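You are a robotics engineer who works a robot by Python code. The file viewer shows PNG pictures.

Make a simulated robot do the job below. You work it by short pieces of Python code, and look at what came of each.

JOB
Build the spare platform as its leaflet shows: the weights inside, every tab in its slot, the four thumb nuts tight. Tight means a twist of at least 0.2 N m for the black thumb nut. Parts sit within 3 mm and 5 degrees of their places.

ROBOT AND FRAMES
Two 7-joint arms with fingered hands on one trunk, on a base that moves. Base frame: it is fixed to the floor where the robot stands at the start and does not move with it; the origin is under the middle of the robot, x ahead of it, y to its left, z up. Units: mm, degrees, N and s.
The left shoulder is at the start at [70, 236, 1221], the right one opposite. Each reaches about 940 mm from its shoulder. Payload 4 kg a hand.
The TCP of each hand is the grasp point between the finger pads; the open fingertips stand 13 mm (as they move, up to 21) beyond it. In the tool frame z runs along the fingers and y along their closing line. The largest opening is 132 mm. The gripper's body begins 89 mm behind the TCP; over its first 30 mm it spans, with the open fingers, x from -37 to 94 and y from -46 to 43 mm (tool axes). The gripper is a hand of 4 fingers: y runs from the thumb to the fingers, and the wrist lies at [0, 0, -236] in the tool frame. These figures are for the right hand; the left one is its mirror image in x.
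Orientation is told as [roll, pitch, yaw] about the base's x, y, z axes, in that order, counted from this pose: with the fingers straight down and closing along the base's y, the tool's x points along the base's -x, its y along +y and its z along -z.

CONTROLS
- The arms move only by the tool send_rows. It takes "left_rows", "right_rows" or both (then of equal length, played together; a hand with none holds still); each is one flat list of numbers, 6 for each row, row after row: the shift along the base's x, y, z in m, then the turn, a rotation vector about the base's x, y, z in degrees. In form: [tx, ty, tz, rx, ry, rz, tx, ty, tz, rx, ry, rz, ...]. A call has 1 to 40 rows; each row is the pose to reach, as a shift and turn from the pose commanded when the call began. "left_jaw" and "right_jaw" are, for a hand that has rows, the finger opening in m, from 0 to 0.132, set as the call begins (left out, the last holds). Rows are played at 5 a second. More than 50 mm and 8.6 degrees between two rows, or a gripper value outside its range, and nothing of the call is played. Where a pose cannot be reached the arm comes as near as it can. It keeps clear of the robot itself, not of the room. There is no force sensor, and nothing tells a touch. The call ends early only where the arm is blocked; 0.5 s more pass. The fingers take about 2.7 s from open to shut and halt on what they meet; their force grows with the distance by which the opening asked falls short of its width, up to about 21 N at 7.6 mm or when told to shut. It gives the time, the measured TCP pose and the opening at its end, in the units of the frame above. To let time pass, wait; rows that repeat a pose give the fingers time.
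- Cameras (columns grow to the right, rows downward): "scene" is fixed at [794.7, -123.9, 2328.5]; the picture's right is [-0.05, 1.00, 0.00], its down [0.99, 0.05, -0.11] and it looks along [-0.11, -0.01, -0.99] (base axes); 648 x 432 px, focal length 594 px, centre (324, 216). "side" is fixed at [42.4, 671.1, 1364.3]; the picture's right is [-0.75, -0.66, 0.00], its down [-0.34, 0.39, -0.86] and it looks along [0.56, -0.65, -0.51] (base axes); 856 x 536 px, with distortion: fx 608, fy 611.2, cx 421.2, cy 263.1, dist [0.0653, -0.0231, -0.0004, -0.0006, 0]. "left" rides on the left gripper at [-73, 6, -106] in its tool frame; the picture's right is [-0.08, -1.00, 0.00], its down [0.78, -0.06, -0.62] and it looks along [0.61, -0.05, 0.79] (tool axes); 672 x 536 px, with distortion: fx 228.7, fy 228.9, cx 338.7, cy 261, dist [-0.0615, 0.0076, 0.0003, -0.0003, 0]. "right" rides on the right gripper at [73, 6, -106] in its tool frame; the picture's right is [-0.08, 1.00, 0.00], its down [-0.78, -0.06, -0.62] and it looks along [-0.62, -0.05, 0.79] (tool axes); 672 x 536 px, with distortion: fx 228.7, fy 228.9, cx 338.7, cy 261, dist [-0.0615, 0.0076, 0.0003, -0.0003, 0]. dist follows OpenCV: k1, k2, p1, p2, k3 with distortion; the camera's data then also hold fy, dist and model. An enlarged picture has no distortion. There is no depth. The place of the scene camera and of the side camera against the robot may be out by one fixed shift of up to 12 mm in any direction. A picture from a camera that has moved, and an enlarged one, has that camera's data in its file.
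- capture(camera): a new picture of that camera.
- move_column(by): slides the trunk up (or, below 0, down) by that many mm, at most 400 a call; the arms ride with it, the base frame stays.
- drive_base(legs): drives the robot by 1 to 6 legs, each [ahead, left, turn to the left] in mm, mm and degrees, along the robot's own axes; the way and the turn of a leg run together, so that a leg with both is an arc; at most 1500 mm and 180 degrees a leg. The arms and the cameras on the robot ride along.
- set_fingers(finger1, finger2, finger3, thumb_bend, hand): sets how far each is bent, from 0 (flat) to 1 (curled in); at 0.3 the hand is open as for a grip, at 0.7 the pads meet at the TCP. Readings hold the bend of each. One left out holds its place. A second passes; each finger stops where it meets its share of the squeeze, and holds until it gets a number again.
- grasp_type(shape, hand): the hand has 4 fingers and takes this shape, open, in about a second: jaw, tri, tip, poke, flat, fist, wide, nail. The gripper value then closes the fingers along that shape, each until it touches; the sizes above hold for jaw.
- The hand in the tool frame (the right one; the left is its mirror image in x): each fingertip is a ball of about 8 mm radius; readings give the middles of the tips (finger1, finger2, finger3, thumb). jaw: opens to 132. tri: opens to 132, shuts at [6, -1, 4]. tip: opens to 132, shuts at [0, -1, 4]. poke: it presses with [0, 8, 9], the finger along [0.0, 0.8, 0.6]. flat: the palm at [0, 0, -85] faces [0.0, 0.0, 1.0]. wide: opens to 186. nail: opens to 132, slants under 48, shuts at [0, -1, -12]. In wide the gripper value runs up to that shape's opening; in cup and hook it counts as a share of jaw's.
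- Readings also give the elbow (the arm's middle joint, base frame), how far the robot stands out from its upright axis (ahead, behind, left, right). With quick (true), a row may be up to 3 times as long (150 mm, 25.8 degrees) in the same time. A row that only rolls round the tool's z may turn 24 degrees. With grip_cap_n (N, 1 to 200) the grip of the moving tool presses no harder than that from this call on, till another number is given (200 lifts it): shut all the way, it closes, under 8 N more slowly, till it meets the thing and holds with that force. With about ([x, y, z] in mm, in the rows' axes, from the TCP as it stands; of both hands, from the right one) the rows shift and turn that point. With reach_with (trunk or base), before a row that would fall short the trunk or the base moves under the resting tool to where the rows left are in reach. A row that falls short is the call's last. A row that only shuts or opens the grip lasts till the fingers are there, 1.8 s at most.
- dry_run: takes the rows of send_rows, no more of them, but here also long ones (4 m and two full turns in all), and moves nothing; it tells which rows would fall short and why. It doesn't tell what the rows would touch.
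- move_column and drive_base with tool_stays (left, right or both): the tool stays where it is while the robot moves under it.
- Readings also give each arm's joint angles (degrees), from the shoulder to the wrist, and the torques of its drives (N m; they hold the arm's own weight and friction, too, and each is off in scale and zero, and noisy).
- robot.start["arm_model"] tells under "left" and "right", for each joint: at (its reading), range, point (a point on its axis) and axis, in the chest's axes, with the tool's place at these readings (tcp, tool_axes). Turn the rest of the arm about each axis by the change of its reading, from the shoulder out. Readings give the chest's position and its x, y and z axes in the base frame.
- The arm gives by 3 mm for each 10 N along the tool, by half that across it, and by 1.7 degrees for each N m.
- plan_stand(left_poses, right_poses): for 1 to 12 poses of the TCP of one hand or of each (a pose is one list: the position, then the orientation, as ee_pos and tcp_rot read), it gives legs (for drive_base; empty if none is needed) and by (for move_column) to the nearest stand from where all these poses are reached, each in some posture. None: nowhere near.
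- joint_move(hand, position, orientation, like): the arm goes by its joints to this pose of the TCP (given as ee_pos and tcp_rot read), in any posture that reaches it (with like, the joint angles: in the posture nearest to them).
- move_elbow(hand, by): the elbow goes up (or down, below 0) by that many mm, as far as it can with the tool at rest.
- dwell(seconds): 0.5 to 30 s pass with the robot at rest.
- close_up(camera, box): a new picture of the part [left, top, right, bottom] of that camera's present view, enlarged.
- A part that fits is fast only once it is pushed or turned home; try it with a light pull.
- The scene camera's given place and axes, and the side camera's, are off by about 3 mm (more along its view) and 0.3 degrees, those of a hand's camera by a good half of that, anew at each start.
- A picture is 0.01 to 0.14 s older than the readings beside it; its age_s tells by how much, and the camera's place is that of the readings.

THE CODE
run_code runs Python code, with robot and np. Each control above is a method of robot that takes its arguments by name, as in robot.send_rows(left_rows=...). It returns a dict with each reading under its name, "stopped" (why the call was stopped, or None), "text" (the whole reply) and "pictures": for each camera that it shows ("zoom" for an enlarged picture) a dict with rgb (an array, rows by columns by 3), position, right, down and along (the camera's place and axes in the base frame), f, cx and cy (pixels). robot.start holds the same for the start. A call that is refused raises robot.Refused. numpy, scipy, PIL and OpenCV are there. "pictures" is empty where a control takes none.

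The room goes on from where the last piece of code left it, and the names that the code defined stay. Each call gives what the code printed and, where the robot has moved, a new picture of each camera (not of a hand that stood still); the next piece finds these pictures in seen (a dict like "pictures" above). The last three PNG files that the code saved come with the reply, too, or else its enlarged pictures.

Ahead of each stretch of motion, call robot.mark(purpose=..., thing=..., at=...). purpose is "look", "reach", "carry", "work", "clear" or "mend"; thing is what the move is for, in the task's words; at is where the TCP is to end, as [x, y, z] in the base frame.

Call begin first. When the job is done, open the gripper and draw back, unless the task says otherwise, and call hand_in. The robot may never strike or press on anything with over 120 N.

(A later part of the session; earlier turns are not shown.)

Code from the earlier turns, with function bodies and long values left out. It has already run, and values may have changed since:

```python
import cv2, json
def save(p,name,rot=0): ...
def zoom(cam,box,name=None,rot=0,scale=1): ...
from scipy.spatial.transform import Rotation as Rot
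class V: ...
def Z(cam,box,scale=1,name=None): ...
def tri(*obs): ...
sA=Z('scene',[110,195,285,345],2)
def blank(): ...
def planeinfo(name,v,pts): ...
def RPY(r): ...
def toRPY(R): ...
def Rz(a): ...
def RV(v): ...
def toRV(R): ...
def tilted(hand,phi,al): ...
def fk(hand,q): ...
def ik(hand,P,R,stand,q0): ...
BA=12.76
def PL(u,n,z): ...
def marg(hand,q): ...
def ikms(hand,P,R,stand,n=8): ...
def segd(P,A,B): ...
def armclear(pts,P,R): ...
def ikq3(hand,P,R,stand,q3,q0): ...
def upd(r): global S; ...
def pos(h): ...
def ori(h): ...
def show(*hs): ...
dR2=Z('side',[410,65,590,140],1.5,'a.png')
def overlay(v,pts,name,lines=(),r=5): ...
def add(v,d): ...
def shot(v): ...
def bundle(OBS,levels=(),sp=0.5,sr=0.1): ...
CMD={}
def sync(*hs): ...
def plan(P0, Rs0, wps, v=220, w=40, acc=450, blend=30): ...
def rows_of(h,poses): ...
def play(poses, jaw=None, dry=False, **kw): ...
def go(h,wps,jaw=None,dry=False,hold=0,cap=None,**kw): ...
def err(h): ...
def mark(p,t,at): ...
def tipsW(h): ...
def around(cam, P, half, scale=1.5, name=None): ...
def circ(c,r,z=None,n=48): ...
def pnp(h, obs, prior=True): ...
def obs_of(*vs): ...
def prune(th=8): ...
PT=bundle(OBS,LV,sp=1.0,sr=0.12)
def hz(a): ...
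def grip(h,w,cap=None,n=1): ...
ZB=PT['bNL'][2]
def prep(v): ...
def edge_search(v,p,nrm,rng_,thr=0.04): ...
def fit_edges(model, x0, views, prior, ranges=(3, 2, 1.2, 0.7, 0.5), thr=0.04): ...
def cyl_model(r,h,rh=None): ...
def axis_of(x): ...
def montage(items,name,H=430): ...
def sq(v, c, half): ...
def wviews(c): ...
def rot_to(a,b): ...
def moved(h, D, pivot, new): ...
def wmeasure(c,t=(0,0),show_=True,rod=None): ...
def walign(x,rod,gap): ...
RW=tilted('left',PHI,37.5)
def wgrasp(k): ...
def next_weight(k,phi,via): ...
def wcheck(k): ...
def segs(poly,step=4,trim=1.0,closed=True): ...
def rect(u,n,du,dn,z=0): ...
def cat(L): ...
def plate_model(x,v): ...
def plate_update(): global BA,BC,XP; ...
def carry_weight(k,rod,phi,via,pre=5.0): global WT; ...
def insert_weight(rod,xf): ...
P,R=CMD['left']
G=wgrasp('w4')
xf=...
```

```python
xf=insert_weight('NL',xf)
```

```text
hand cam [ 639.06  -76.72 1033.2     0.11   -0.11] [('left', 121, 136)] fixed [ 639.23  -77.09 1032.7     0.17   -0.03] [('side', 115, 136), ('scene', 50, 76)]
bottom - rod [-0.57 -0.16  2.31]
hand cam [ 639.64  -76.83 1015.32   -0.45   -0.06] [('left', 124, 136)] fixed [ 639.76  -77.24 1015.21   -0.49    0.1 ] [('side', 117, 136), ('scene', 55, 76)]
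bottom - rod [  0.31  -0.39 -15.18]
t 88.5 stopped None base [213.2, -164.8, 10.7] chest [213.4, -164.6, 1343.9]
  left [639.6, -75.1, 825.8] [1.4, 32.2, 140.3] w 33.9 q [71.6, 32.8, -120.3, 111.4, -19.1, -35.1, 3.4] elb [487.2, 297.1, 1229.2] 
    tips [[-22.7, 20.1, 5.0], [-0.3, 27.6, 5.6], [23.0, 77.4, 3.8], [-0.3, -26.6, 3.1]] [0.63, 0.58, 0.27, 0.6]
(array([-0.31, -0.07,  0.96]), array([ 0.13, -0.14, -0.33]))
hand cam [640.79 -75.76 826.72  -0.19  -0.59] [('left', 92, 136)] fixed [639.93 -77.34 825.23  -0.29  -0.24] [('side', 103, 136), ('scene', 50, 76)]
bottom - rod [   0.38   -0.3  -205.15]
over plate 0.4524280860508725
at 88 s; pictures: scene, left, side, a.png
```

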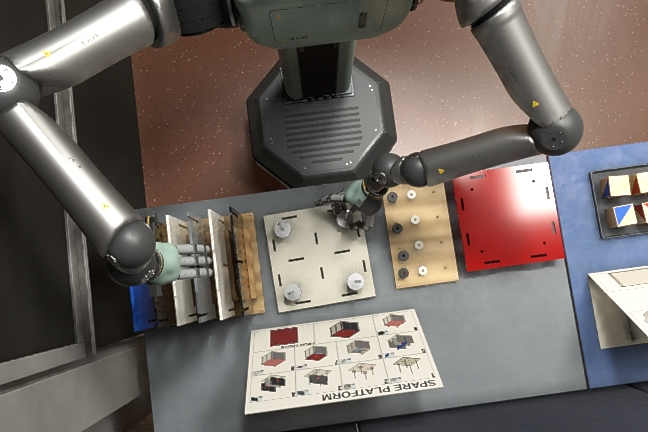

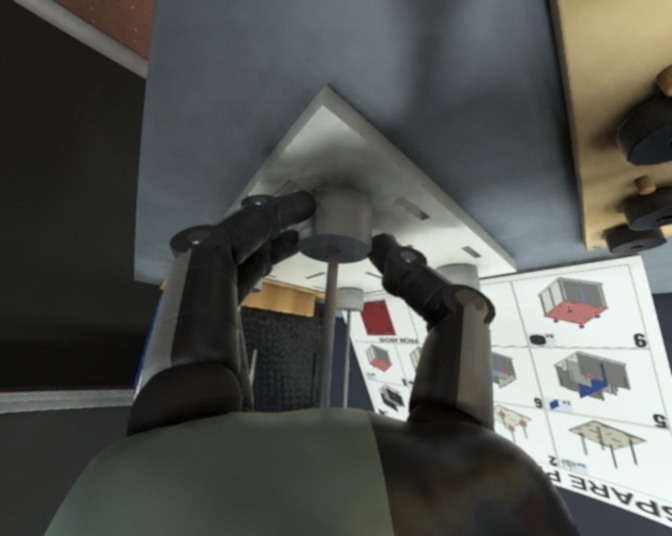

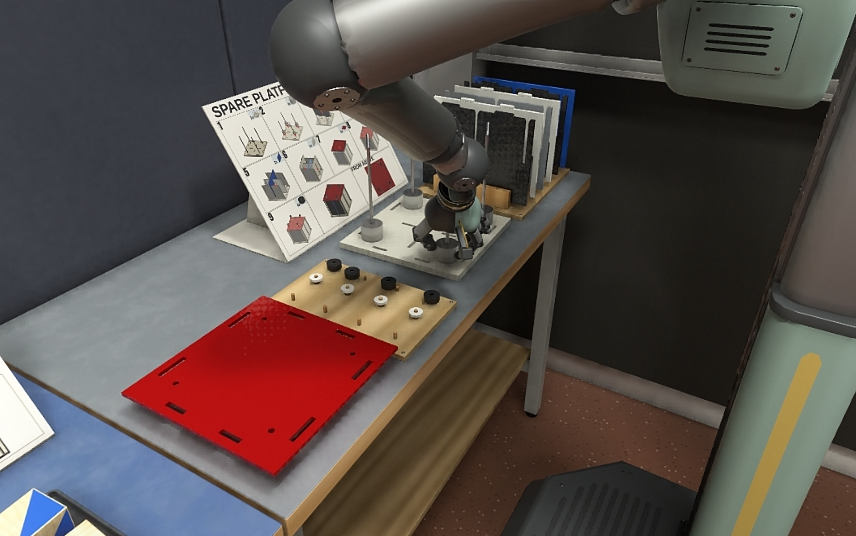

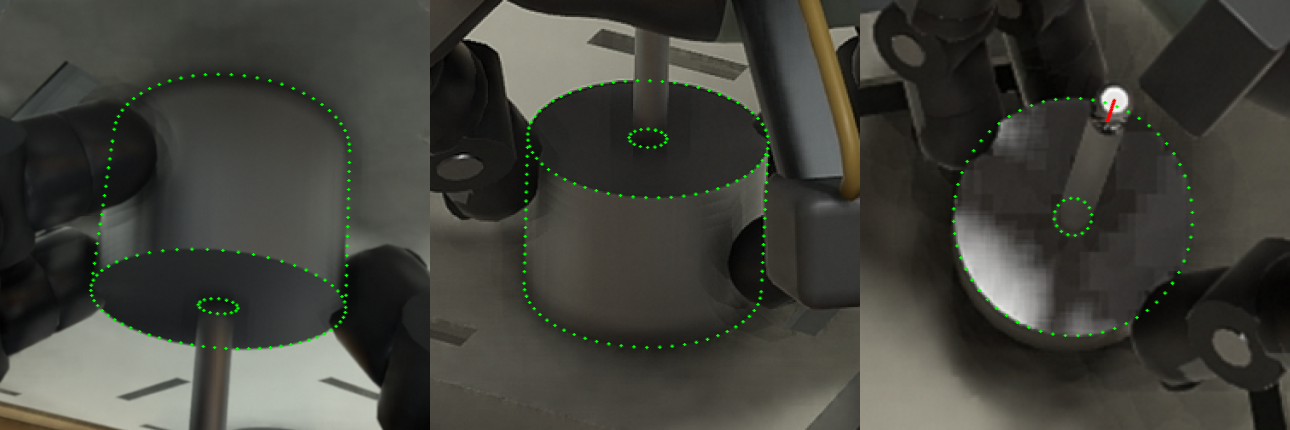

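```python
def outline(kind,H=182,tb=11,tt=5.5):
    # (s,z) with z=0 at the top edge; returns list of open polylines
    top=[];bot=[]; long_=kind in('grey','black'); c,hw=(60,20) if long_ else (45,15)
    L=[]
    L+=[[(-125,0),(-125,-H)],[(125,0),(125,-H)]]
    tabs_top=kind in('black','cream')
    def edge(z,gaps):
        a=-125; out=[]
        for g0,g1 in sorted(gaps): out.append([(a,z),(g0,z)]); a=g1
        out.append([(a,z),(125,z)]); return out
    sl=[(s-6,s+6) for s in(-110,0,110)]; tabs=[(s*c-hw,s*c+hw) for s in(-1,1)]
    L+=edge(0,(sl if long_ else [])+(tabs if tabs_top else []))
    L+=edge(-H,([] if long_ else sl)+tabs)
    for a,b in tabs: L+=[[(a,-H),(a,-H-tb+2)],[(b,-H),(b,-H-tb+2)]]
    for s in(-110,0,110):
        z0,z1=(-8,-H/2) if long_ else (-H+8,-H/2)
        L+=[[(s-3.4,z0),(s-3.4,z1)],[(s+3.4,z0),(s+3.4,z1)]]
    return L
def panel_R(x): return Rz(x[3])@RV([x[4],0,0])@RV([0,x[5],0])   # x: top-centre, yaw of the long axis, lean about it, tip in its plane
def panel_model(kind,zmin=-999,zmax=999,th=6.0):
    Ls=outline(kind); A=cat([segs([[a[0],0,a[1]],[b[0],0,b[1]]],6,1.5,False) for a,b in Ls])
    k=(A[0][:,2]>=zmin)&(A[0][:,2]<=zmax); A=(A[0][k],A[1][k]); istop=A[0][:,2]>-0.01
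    cache={}
    def m(x,v):
        R=panel_R(x)
        if id(v) not in cache:
            c=R.T@(v.pose()[0]-x[:3]); sg=np.sign(c[1]); end=(np.abs(A[0][:,0])>124.9)&(np.sign(A[0][:,0])==np.sign(c[0]))&(abs(c[0])>125)
            near=np.ones(len(istop),bool) if abs(c[1])>0.06*np.linalg.norm(c) else (istop|end)
            far=istop|end
            cache[id(v)]=(np.vstack([A[0][near]+[0,sg*th/2,0],A[0][far]-[0,sg*th/2,0]]),np.vstack([A[1][near],A[1][far]]),v)
        P,T,_=cache[id(v)]; return P@R.T+x[:3],T@R.T
    return m
RACK={}
for nm in['black1','cream1','grey','cream2','blue']:
    F,N=PT['pF_'+nm],PT['pN_'+nm]; a=np.degrees(np.arctan2(*(F-N)[1::-1])); M=(F+N)/2-3*hz(a+90); RACK[nm]=np.r_[M[:2],983.7,a,0,0]
RACK['black2']=(RACK['cream2']+RACK['blue'])/2
for nm in RACK:
    x,info=fit_edges(panel_model(nm.strip('12'),zmin=-25),RACK[nm],[sA,dR2],np.array([3,3,3,1,0.2,0.5]),ranges=(2,1.2,0.8,0.6)); print(nm,RACK[nm],x,info); RACK[nm]=x
def pgrasp(nm,depth=14,ds=0):
    x=RACK[nm]; R=RPY([0,0,x[3]]); return x[:3]+ds*hz(x[3])-[0,0,depth]-R@np.array([0,-1,4.5]),R
P,R=CMD['left']; mark('clear','weight',[520,30,1240]); grip('left',54)
sync('left','right'); P,R=CMD['left']; G,RG=pgrasp('grey')
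pl=plan(P,R,[(P+hz(140)*8+[0,0,28],R,80),(P+hz(140)*50+[0,0,90],R,150),(np.array([520,30,1240.]),RPY([0,0,150]))],blend=[10,40])
pr=plan(*CMD['right'],[(G+[0,0,32],RG,45)])
mark('reach','grey divider',G)
play({'left':pl,'right':pr},jaw={'right':18}); show('left','right'); print(err('right'))
v=Z('right',[220,120,460,312],1.5)
m=panel_model('grey',zmin=-25); pts=m(RACK['grey'],v)[0]; overlay(v,np.vstack([pts,tipsW('right')]),'a.png',r=0)
```

```text
black1 [ 765.7 -320.9  983.7   10.9    0.     0. ] [ 765.86 -321.05  983.53   10.97    0.32   -0.03] [('scene', 43, 74), ('side', 57, 78)]
cream1 [ 775.   -368.32  983.7    10.78    0.      0.  ] [ 774.76 -368.08  983.53   10.82   -1.73    0.05] [('scene', 51, 72), ('side', 74, 76)]
grey [ 783.96 -415.44  983.7    10.83    0.      0.  ] [ 783.75 -415.26  983.49   10.8    -2.2     0.02] [('scene', 57, 98), ('side', 86, 102)]
cream2 [ 793.15 -462.26  983.7    10.74    0.      0.  ] [ 792.9  -462.38  983.51   10.83   -3.18    0.03] [('scene', 46, 72), ('side', 74, 76)]
blue [ 811.1  -557.16  983.7    10.78    0.      0.  ] [ 810.93 -557.01  983.62   10.83   -1.73    0.06] [('scene', 57, 92), ('side', 93, 96)]
black2 [ 802.12 -509.71  983.7    10.76    0.      0.  ] [ 801.94 -509.55  983.65   10.76    0.07    0.02] [('scene', 25, 74), ('side', 43, 78)]
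t 93.9 stopped None base [213.2, -164.8, 10.7] chest [214.0, -164.2, 1346.0]
  left [520.9, 29.3, 1238.1] [0.1, 0.1, 150.1] w 53.8 q [144.8, 37.0, -105.5, 136.1, -70.0, 42.8, 60.4] elb [374.0, 295.9, 1581.8] 
    tips [[-22.8, 34.9, 4.5], [0.3, 35.7, 5.5], [23.8, 99.6, -9.6], [-0.4, -36.0, 3.3]] [0.54, 0.54, 0.03, 0.54]
  right [783.4, -413.1, 1006.5] [0.2, 0.1, 10.7] w 19.0 q [113.4, 52.2, -128.5, 101.7, -67.8, 10.0, 46.6] elb [588.3, -597.6, 1419.3] 
    tips [[23.2, 17.2, 4.9], [-0.4, 16.8, 5.1], [-23.3, 17.5, 5.2], [-0.1, -19.2, 2.7]] [0.65, 0.65, 0.65, 0.64]
(array([-0.16,  1.18,  0.51]), array([ 0.18,  0.14, -0.1 ]))
at 94 s; pictures: scene, right, left, side, a.png
```

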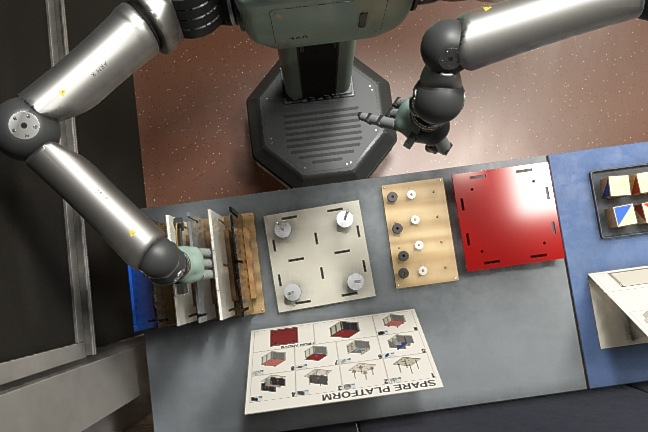

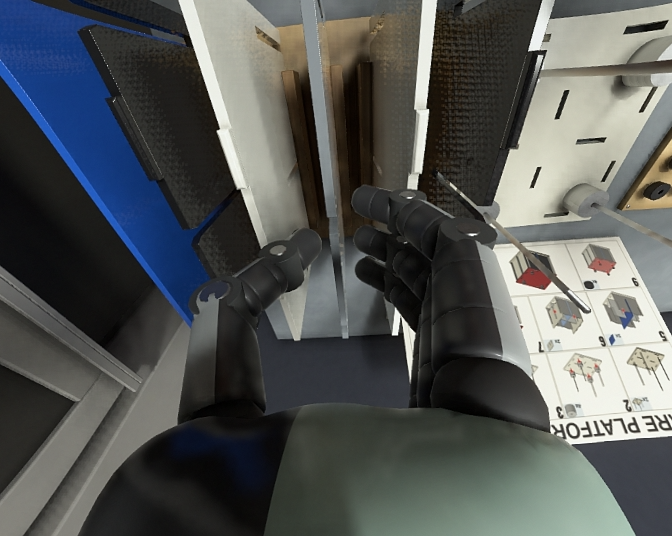

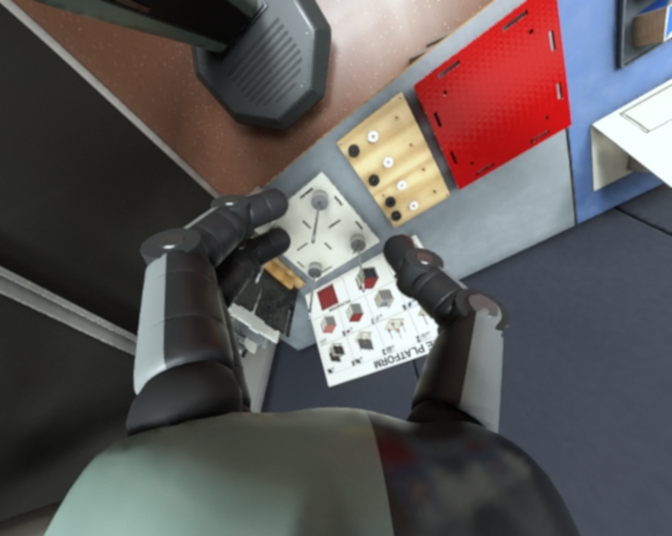

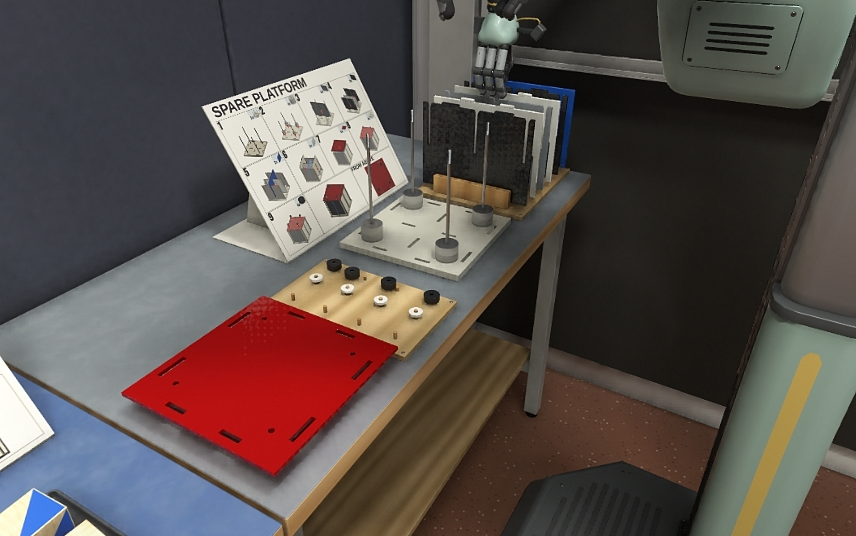

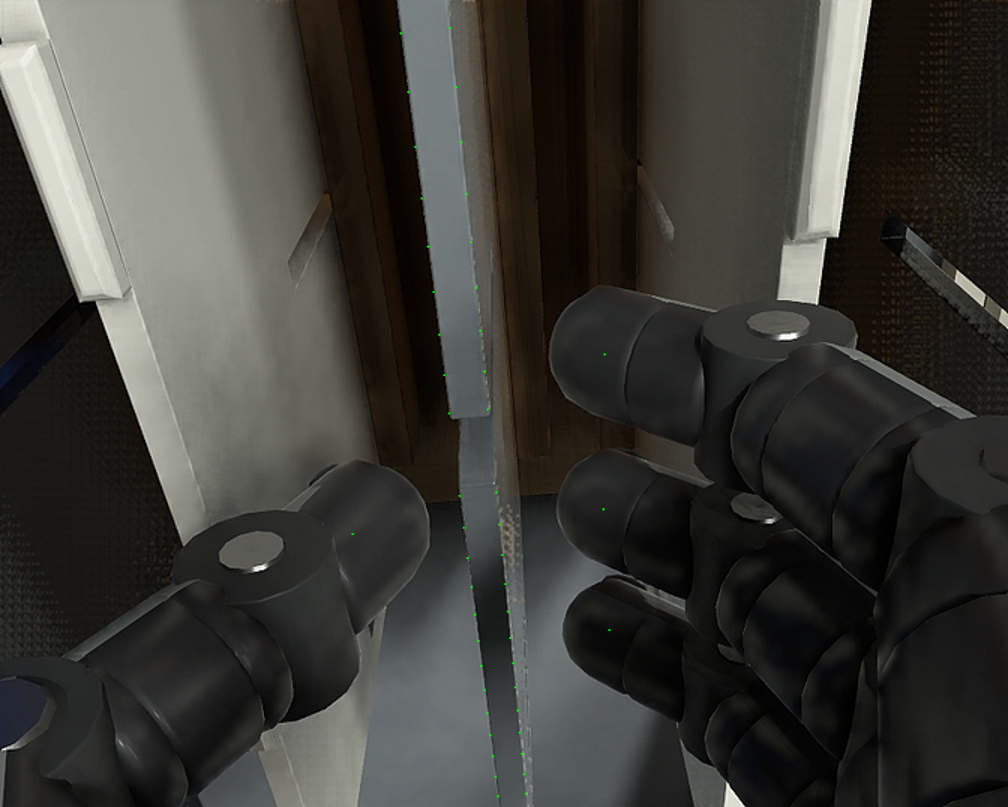

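```python
sync('right'); go('right',[(G,RG,60)]); print(err('right'))
grip('right',0,cap=200,n=2); show('right')
def hold_rel(x):   # panel pose in the tool frame
    R=ori('right'); return R.T@(x[:3]-pos('right')), R.T@panel_R(x)
def pred(rel,P=None,R=None):
    P=pos('right') if P is None else P; R=ori('right') if R is None else R
    e=Rot.from_matrix(R@rel[1]).as_euler('ZXY',degrees=True); return np.r_[P+R@rel[0],e]
xg=RACK['grey'].copy(); xg[4:]=0; REL=hold_rel(xg); print(REL)
v=Z('right',[200,60,480,330],1.5); overlay(v,tipsW('right'),'a.png',r=0)
```

```text
(array([-0.36, -0.42, -0.09]), array([-0.28, -0.15, -0.2 ]))
t 97.4 stopped None base [213.2, -164.8, 10.7] chest [214.6, -165.2, 1345.7]
  right [784.9, -415.3, 973.4] [-0.2, -0.1, 10.7] w 2.1 q [106.7, 52.6, -125.3, 100.0, -66.8, 5.8, 45.3] elb [594.3, -596.9, 1394.2] 
    tips [[22.8, 4.2, 3.9], [0.8, 5.7, 4.3], [-23.7, 5.1, 4.7], [-0.6, -7.2, 1.6]] [0.71, 0.71, 0.71, 0.69]
(array([  1.11,   0.22, -10.09]), array([[-1.,  0., -0.],
       [ 0.,  1., -0.],
       [ 0., -0., -1.]]))
at 97 s; pictures: scene, right, side, a.png
```

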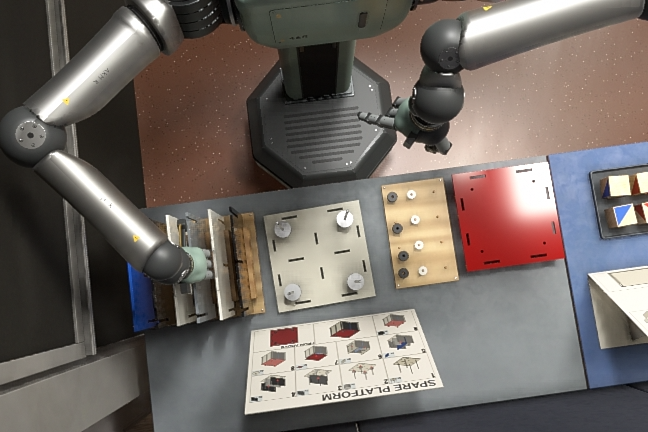

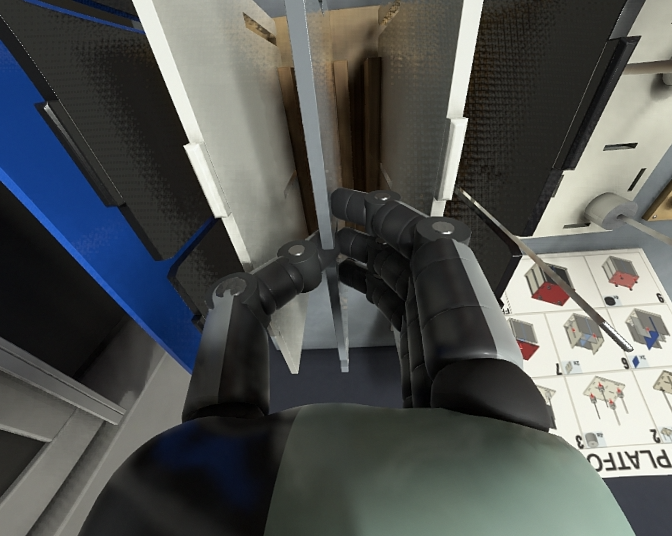

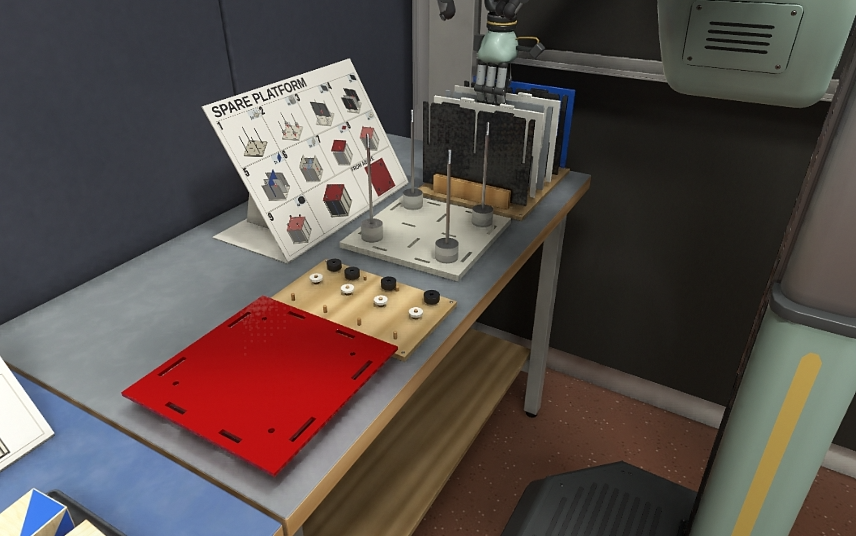

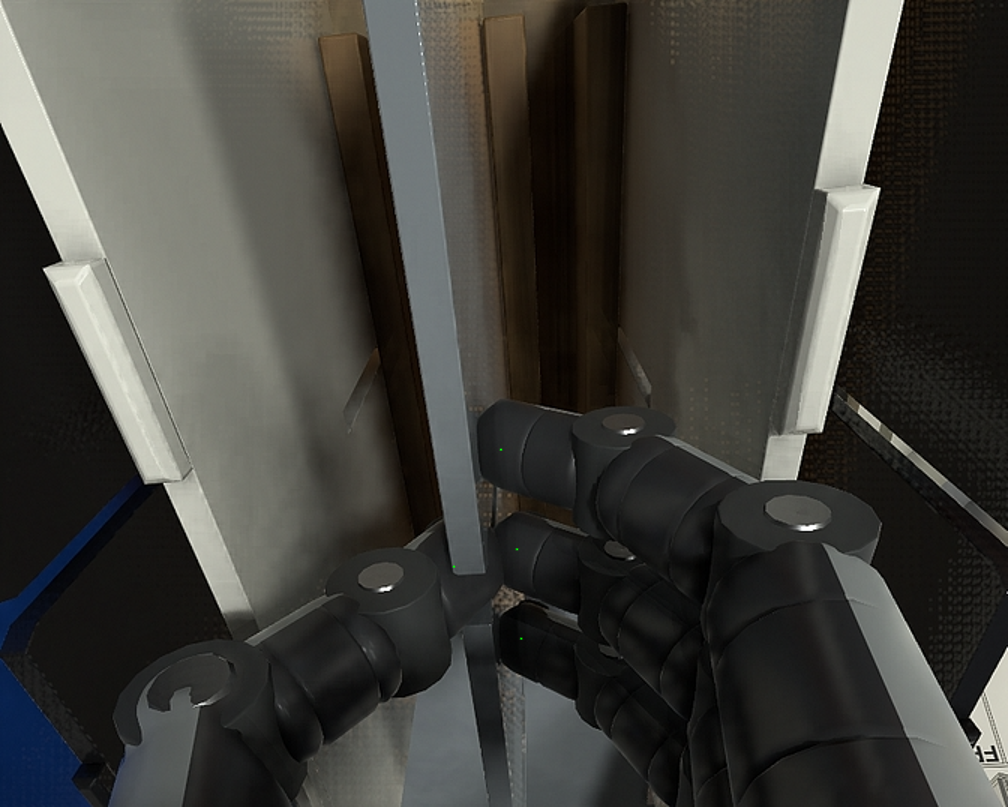

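```python
def boxof(cam,P,pad=8):
    p=robot.capture(camera=cam)['pictures'][cam]; v=V(p,cam); C,R=v.pose(); q=(np.asarray(P,float)-C)@R; x,y=q[:,0]/q[:,2],q[:,1]/q[:,2]
    if 'dist' in p:
        k1,k2=p['dist'][:2]; r2=x*x+y*y; s=1+k1*r2+k2*r2*r2; x=x*s;y=y*s
    u,w=p['cx']+p['f']*x,p['cy']+p.get('fy',p['f'])*y; H,W=v.rgb.shape[:2]
    return [max(0,u.min()-pad),max(0,w.min()-pad),min(W,u.max()+pad),min(H,w.max()+pad)]
def pcorners(x,zs=(5,-193)): return np.array([[s,0,z] for s in(-125,125) for z in zs])@panel_R(x).T+x[:3]
def pmeasure(kind,x0,ranges=(6,4,2.5,1.5,0.8,0.6),zmin=-999,cams=('side','scene'),show_=True,prior=(4,4,4,2,4,2)):
    vs_=[]
    for c in cams:
        b=boxof(c,pcorners(x0))
        if b[3]-b[1]>10 and b[2]-b[0]>10: vs_.append(Z(c,b,1.5))
    m=panel_model(kind,zmin=zmin); x,info=fit_edges(m,x0,vs_,np.array(prior,float),ranges=ranges); print(kind,x,info)
    if show_: montage([(v_,[(m(x,v_)[0],(0,255,0))]) for v_ in vs_],'a.png',H=600)
    return x
P,R=CMD['right']; mark('carry','grey divider',P+[0,0,230])
go('right',[(P+[0,0,20],R,50),(P+[0,0,120],R,120)],blend=1); show('right')
x=pmeasure('grey',pred(REL),zmin=-110); print(pred(REL))
```

```text
t 99.3 stopped None base [213.2, -164.8, 10.7] chest [214.1, -165.1, 1345.1]
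  right [784.1, -414.7, 1093.4] [-0.3, -0.1, 10.6] w 0.0 q [123.1, 52.7, -125.6, 102.9, -77.6, 16.5, 45.8] elb [567.2, -602.2, 1456.0] 
    tips [[23.0, 4.6, 4.6], [0.4, 5.8, 4.9], [-23.2, 5.9, 5.2], [-0.3, -6.7, 2.6]] [0.71, 0.71, 0.71, 0.71]
grey [ 784.91 -417.98 1104.13   10.43   -2.25    0.76] [('side', 122, 210), ('scene', 53, 192)]
[ 782.94 -414.64 1103.49   10.7    -0.1     0.  ]
at 99 s; pictures: scene, right, side, a.png
```

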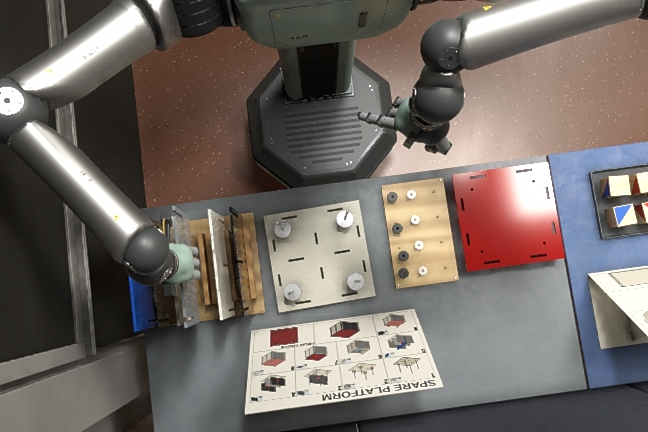

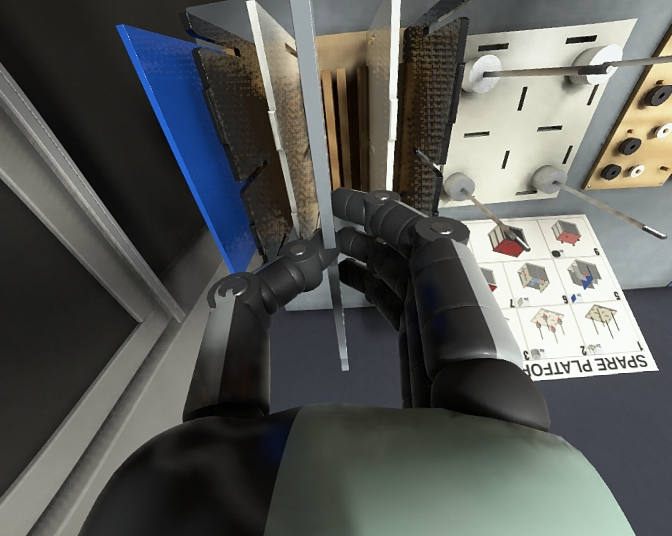

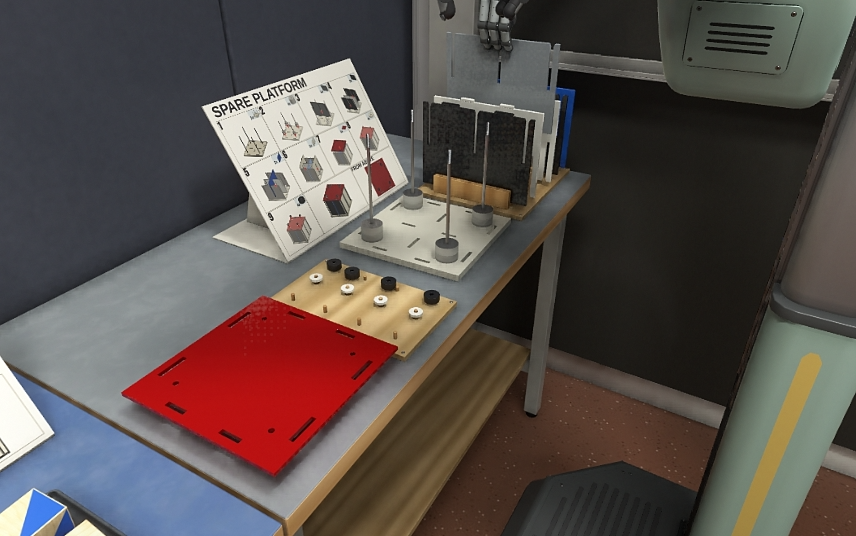

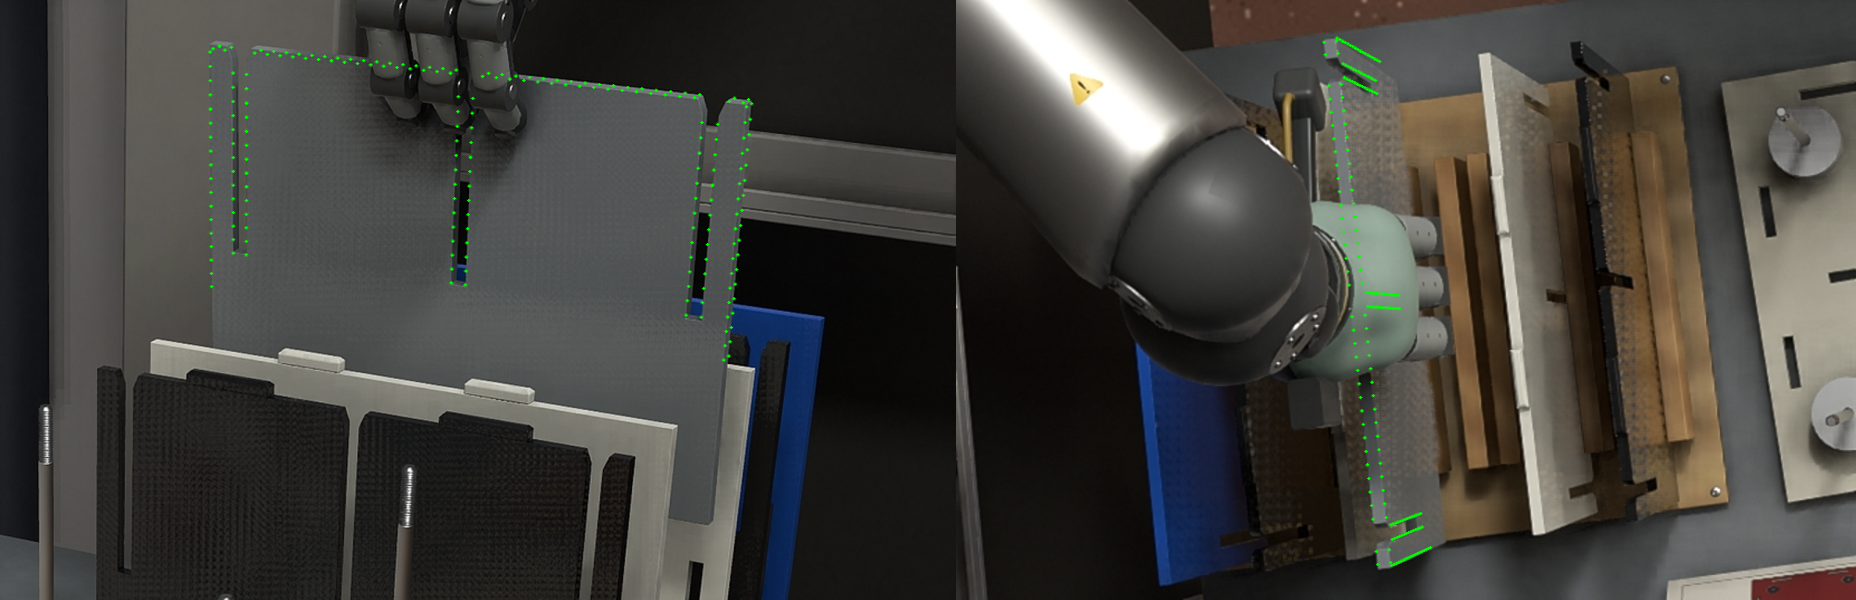

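```python
def place_pose(rel,u,n,yaw,gap):
    # tool pose that puts the panel upright over its place, gap mm above its seat
    Rt=Rz(yaw)@rel[1].T; return PL(u,n,ZB+182+gap)-Rt@rel[0],Rt
sync('right'); P,R=CMD['right']; T,RT=place_pose(REL,0,0,BA+90,25)
wps=[(np.r_[P[:2],1208],R),(np.r_[T[:2],1208],RT),(T+[0,0,40],RT,150),(T,RT,60)]
go('right',wps,blend=[10,10,1],dry=True)
mark('carry','grey divider',T)
go('right',wps,blend=[10,10,1],v=180,w=36,acc=350,hold=1); show('right'); print(pred(REL))
x=pmeasure('grey',pred(REL))
```

```text
every row is in reach
right fingertips at the last pose, as now bent (base frame): [[736.0, -160.0, 987.0], [730.0, -137.0, 987.0], [726.0, -115.0, 987.0], [742.0, -134.0, 990.0]]
t 106.0 stopped None base [213.2, -164.8, 10.7] chest [215.3, -162.2, 1346.4]
  right [735.5, -136.3, 993.0] [0.0, -0.3, 103.1] w 0.0 q [110.6, 13.2, -126.7, 98.4, -55.5, 15.2, -9.1] elb [653.2, -376.6, 1448.2] 
    tips [[22.9, 3.6, 4.7], [0.4, 5.8, 4.9], [-23.1, 4.1, 4.0], [-0.3, -6.7, 2.6]] [0.72, 0.71, 0.72, 0.71]
[ 735.55 -137.48 1003.09  103.2     0.2    -0.2 ]
grey [ 734.19 -134.84 1002.33  103.11   -0.27   -0.57] [('side', 72, 283), ('scene', 27, 72)]
at 106 s; pictures: scene, right, side, a.png
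```

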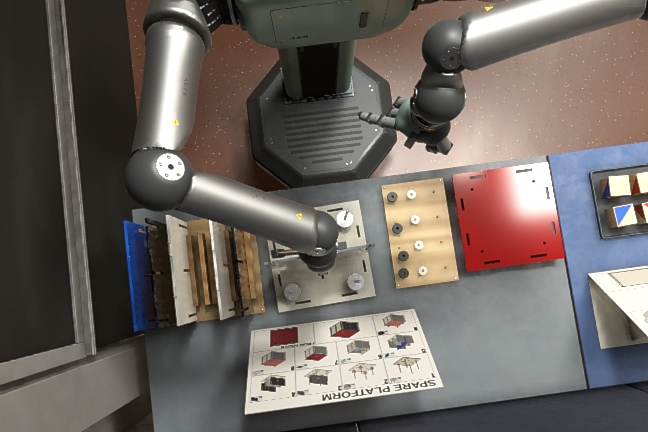

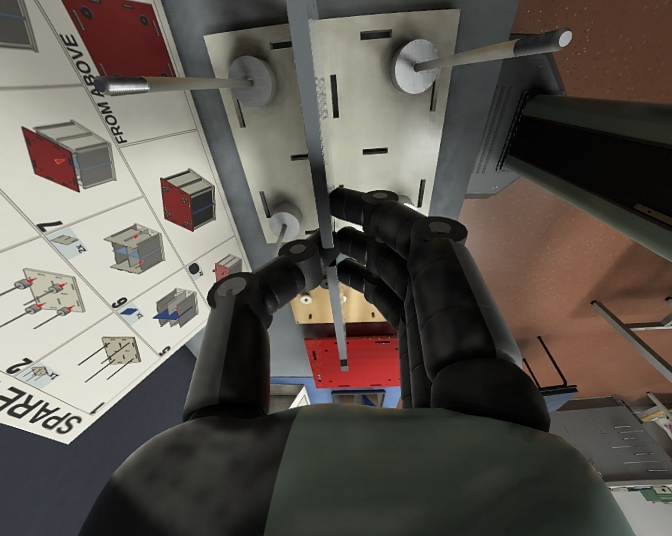

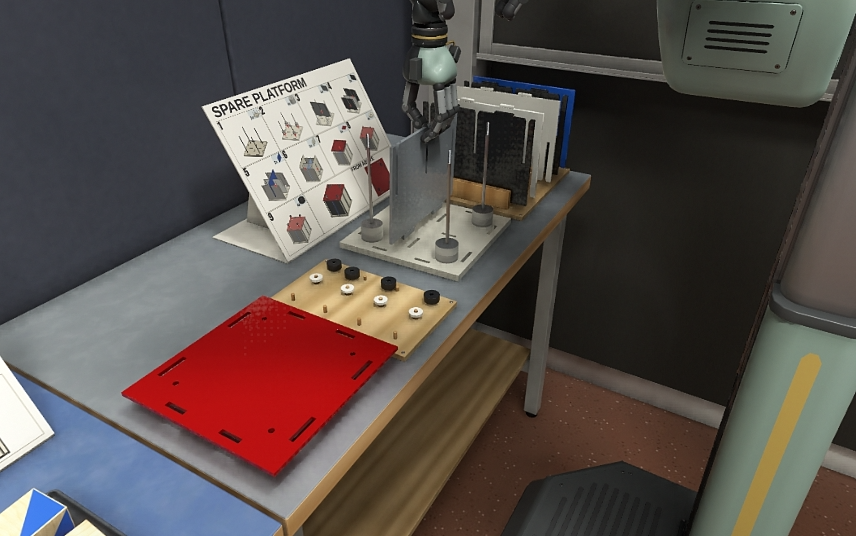

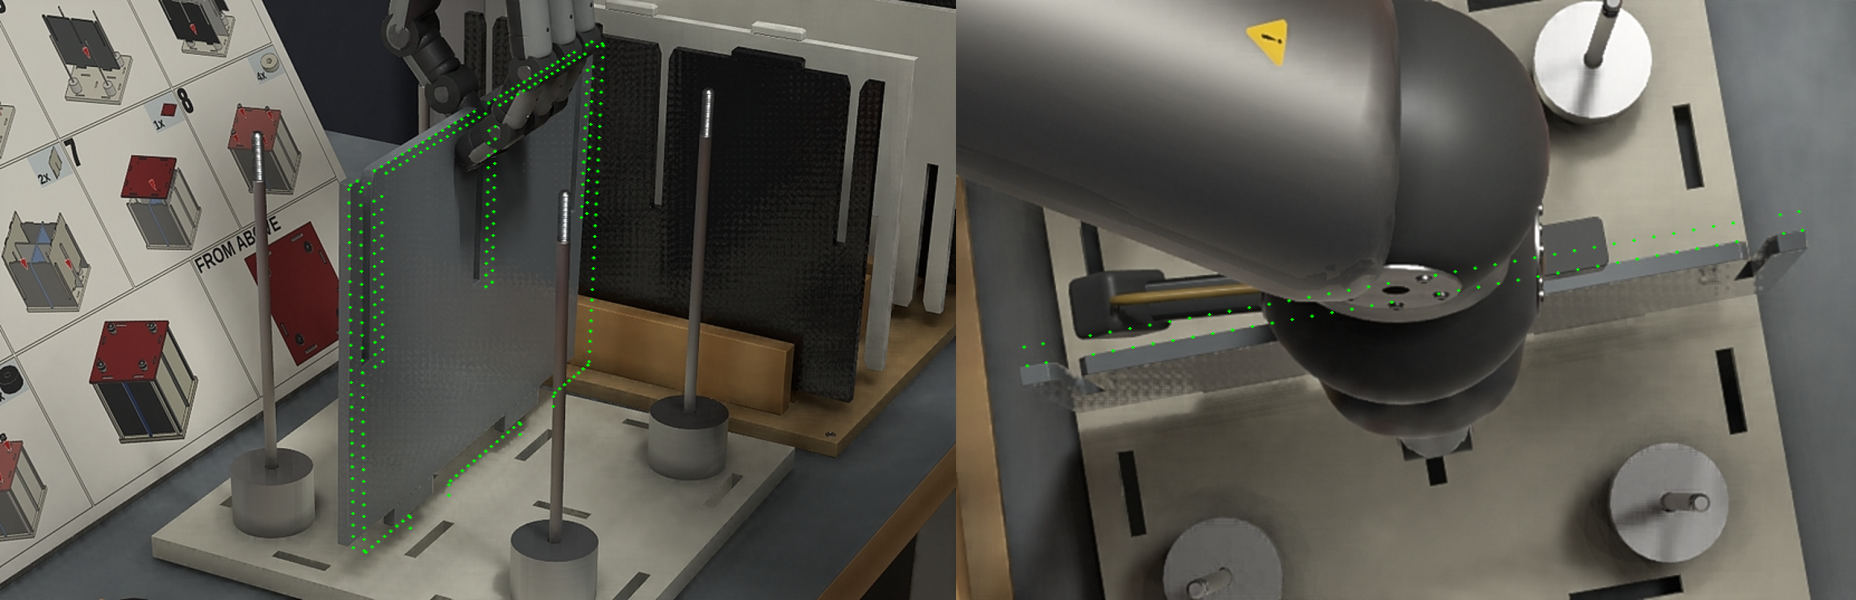

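```python
def gradimg(v,sig):
    key='gr%.2f'%sig
    if not hasattr(v,key):
        g=cv2.GaussianBlur(np.sqrt(v.rgb.astype(np.float32)+4),(0,0),sig); setattr(v,key,(np.gradient(g,axis=1)*sig,np.gradient(g,axis=0)*sig))
    return getattr(v,key)
def score(m,x,views,sig_mm=0.5):
    s=0
    for v in views:
        P,T=m(x,v); p=v.proj(P); t=v.proj(P+0.2*T)-p; t/=np.linalg.norm(t,axis=1)[:,None]+1e-12
        if not hasattr(v,'k'): v.k=v.f/np.linalg.norm(P.mean(0)-v.pose()[0])
        gx,gy=gradimg(v,max(1.2,round(sig_mm*v.k,1))); H,W=gx.shape[:2]; i=np.floor(p).astype(int); ok=(i[:,0]>=0)&(i[:,0]<W)&(i[:,1]>=0)&(i[:,1]<H); i=i[ok]; t=t[ok]
        a=gx[i[:,1],i[:,0]];b=gy[i[:,1],i[:,0]]
        d=np.linalg.norm(-a*t[:,1:]+b*t[:,:1],axis=1)-np.linalg.norm(a*t[:,:1]+b*t[:,1:],axis=1)
        s+=np.tanh(np.maximum(d,0)/0.25).sum()*(2 if v.cam=='scene' else 1)
    return s
from scipy.optimize import differential_evolution
def gsearch(m,x0,views,span,sig=0.6,it=35):
    x0=np.array(x0,float); span=np.array(span,float)
    r=differential_evolution(lambda d:-score(m,x0+d*span,views,sig),[(-1,1)]*len(x0),maxiter=it,popsize=14,seed=1,tol=1e-4,polish=False,mutation=(0.4,0.9),recombination=0.8)
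    return x0+r.x*span
def pmeasure(kind,x0,span=(6,6,3,1.2,3,1.2),zmin=-999,zmax=999,cams=('side','scene'),show_=True):
    vs_=[]
    for c in cams:
        b=boxof(c,pcorners(x0))
        if b[3]-b[1]>10 and b[2]-b[0]>10: vs_.append(Z(c,b,1.5))
    m=panel_model(kind,zmin=zmin,zmax=zmax); x=gsearch(m,x0,vs_,span)
    x,info=fit_edges(m,x,vs_,np.array([2,2,2,1,2,1.]),ranges=(1.2,0.8,0.6)); print(kind,x,info)
    if show_: montage([(v_,[(m(x,v_)[0],(0,255,0))]) for v_ in vs_],'a.png',H=560)
    return x
def prel(x,u,n):
    # bottom edge middle, tab middles and top middle against the place, in plate axes
    R=panel_R(x); f=lambda s,z:(Rz(-BA)@(x[:3]+R@np.array([s,0,z])-PL(u,n,ZB+182+z)))
    a=Rz(x[3]-BA); d=Rz(round((x[3]-BA)/90)*90)@np.array([1.,0,0])
    print('top',f(0,0),'bottom',f(0,-182),'ends',f(-110,-182)+110*d,f(110,-182)-110*d)
import time; t=time.time(); x=pmeasure('grey',pred(REL)); print(time.time()-t); prel(x,0,0)
v=around('side',PL(0,60,ZB+15),36,1.5,'b.png')
```

```text
grey [ 740.29 -134.67 1002.96  103.16   -1.61   -0.24] [('side', 213, 283), ('scene', 36, 72)]
3.4382712841033936
top [ 5.23  1.58 26.18] bottom [10.33  2.36 26.25] ends [10.94  2.36 25.8 ] [ 9.71  2.35 26.7 ]
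at 106 s; pictures: a.png, b.png
```

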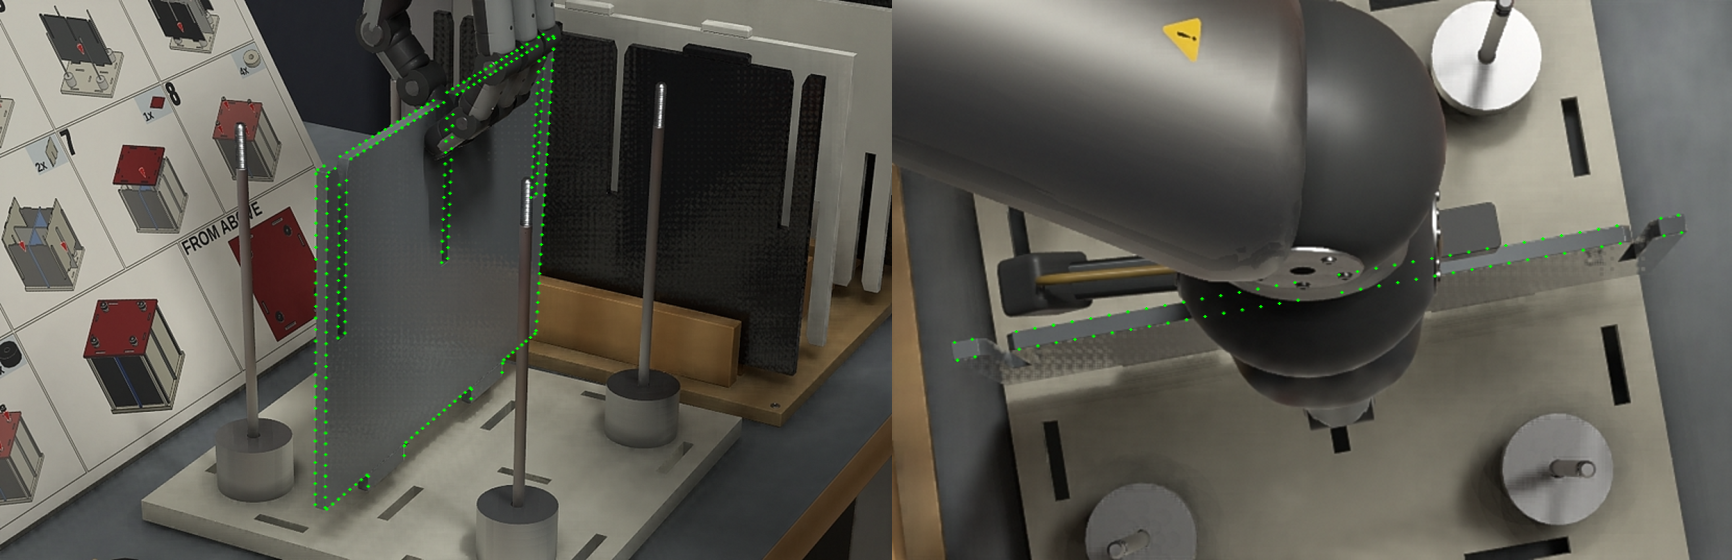

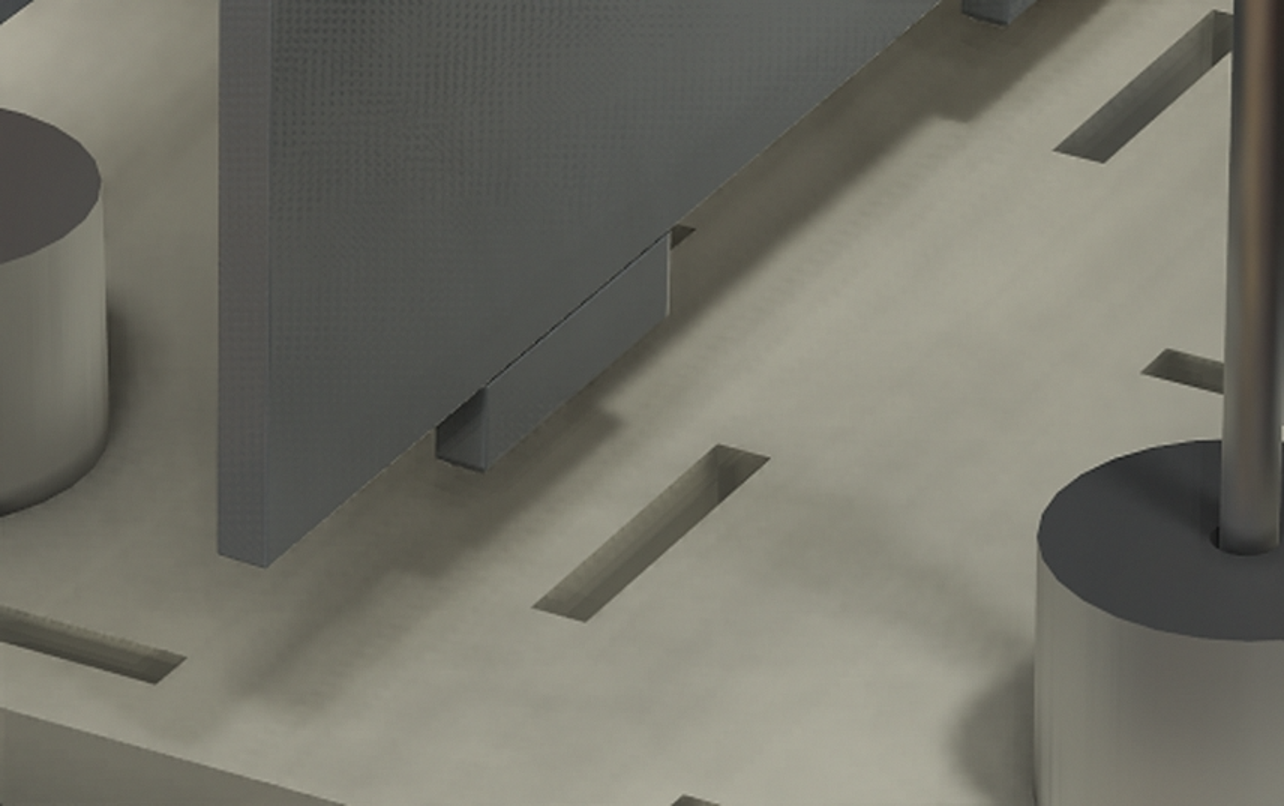

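```python
def palign(x,u,n,gap,lean=1.0):
    R=panel_R(x); yaw=BA+round((x[3]-BA)/90)*90; D=Rz(yaw)@RV([x[4]*(1-lean),0,0])@R.T
    return moved('right',D,x[:3]+R@np.array([0,0,-182.]),PL(u,n,ZB+gap))
def pnom(u,n,yaw,gap): return np.r_[PL(u,n,ZB+182+gap),BA+yaw,0,0]
T=palign(x,0,0,15); mark('carry','grey divider',T[0]-[0,0,15])
go('right',[(*T,20)],w=6,acc=100,hold=1); show('right')
x=pmeasure('grey',pnom(0,0,90,15),span=(3,3,3,1,1.5,1)); prel(x,0,0)
v=around('side',PL(0,60,ZB+8),36,1,'b.png')
```

```text
t 107.5 stopped None base [213.2, -164.8, 10.7] chest [215.2, -162.2, 1346.4]
  right [732.3, -139.8, 981.3] [1.9, 0.0, 102.5] w 0.0 q [109.0, 12.7, -127.2, 97.0, -55.7, 16.2, -9.5] elb [656.2, -378.0, 1440.5] 
    tips [[22.9, 3.6, 4.7], [0.4, 5.8, 4.9], [-23.1, 4.1, 4.0], [-0.3, -6.7, 2.6]] [0.72, 0.71, 0.72, 0.71]
grey [ 736.85 -138.18  991.07  102.61   -0.07    0.14] [('side', 203, 283), ('scene', 32, 72)]
top [ 1.09 -1.07 14.29] bottom [ 1.3  -1.52 14.29] ends [ 0.84 -1.52 14.56] [ 1.75 -1.52 14.02]
at 108 s; pictures: scene, right, side, a.png, b.png
```

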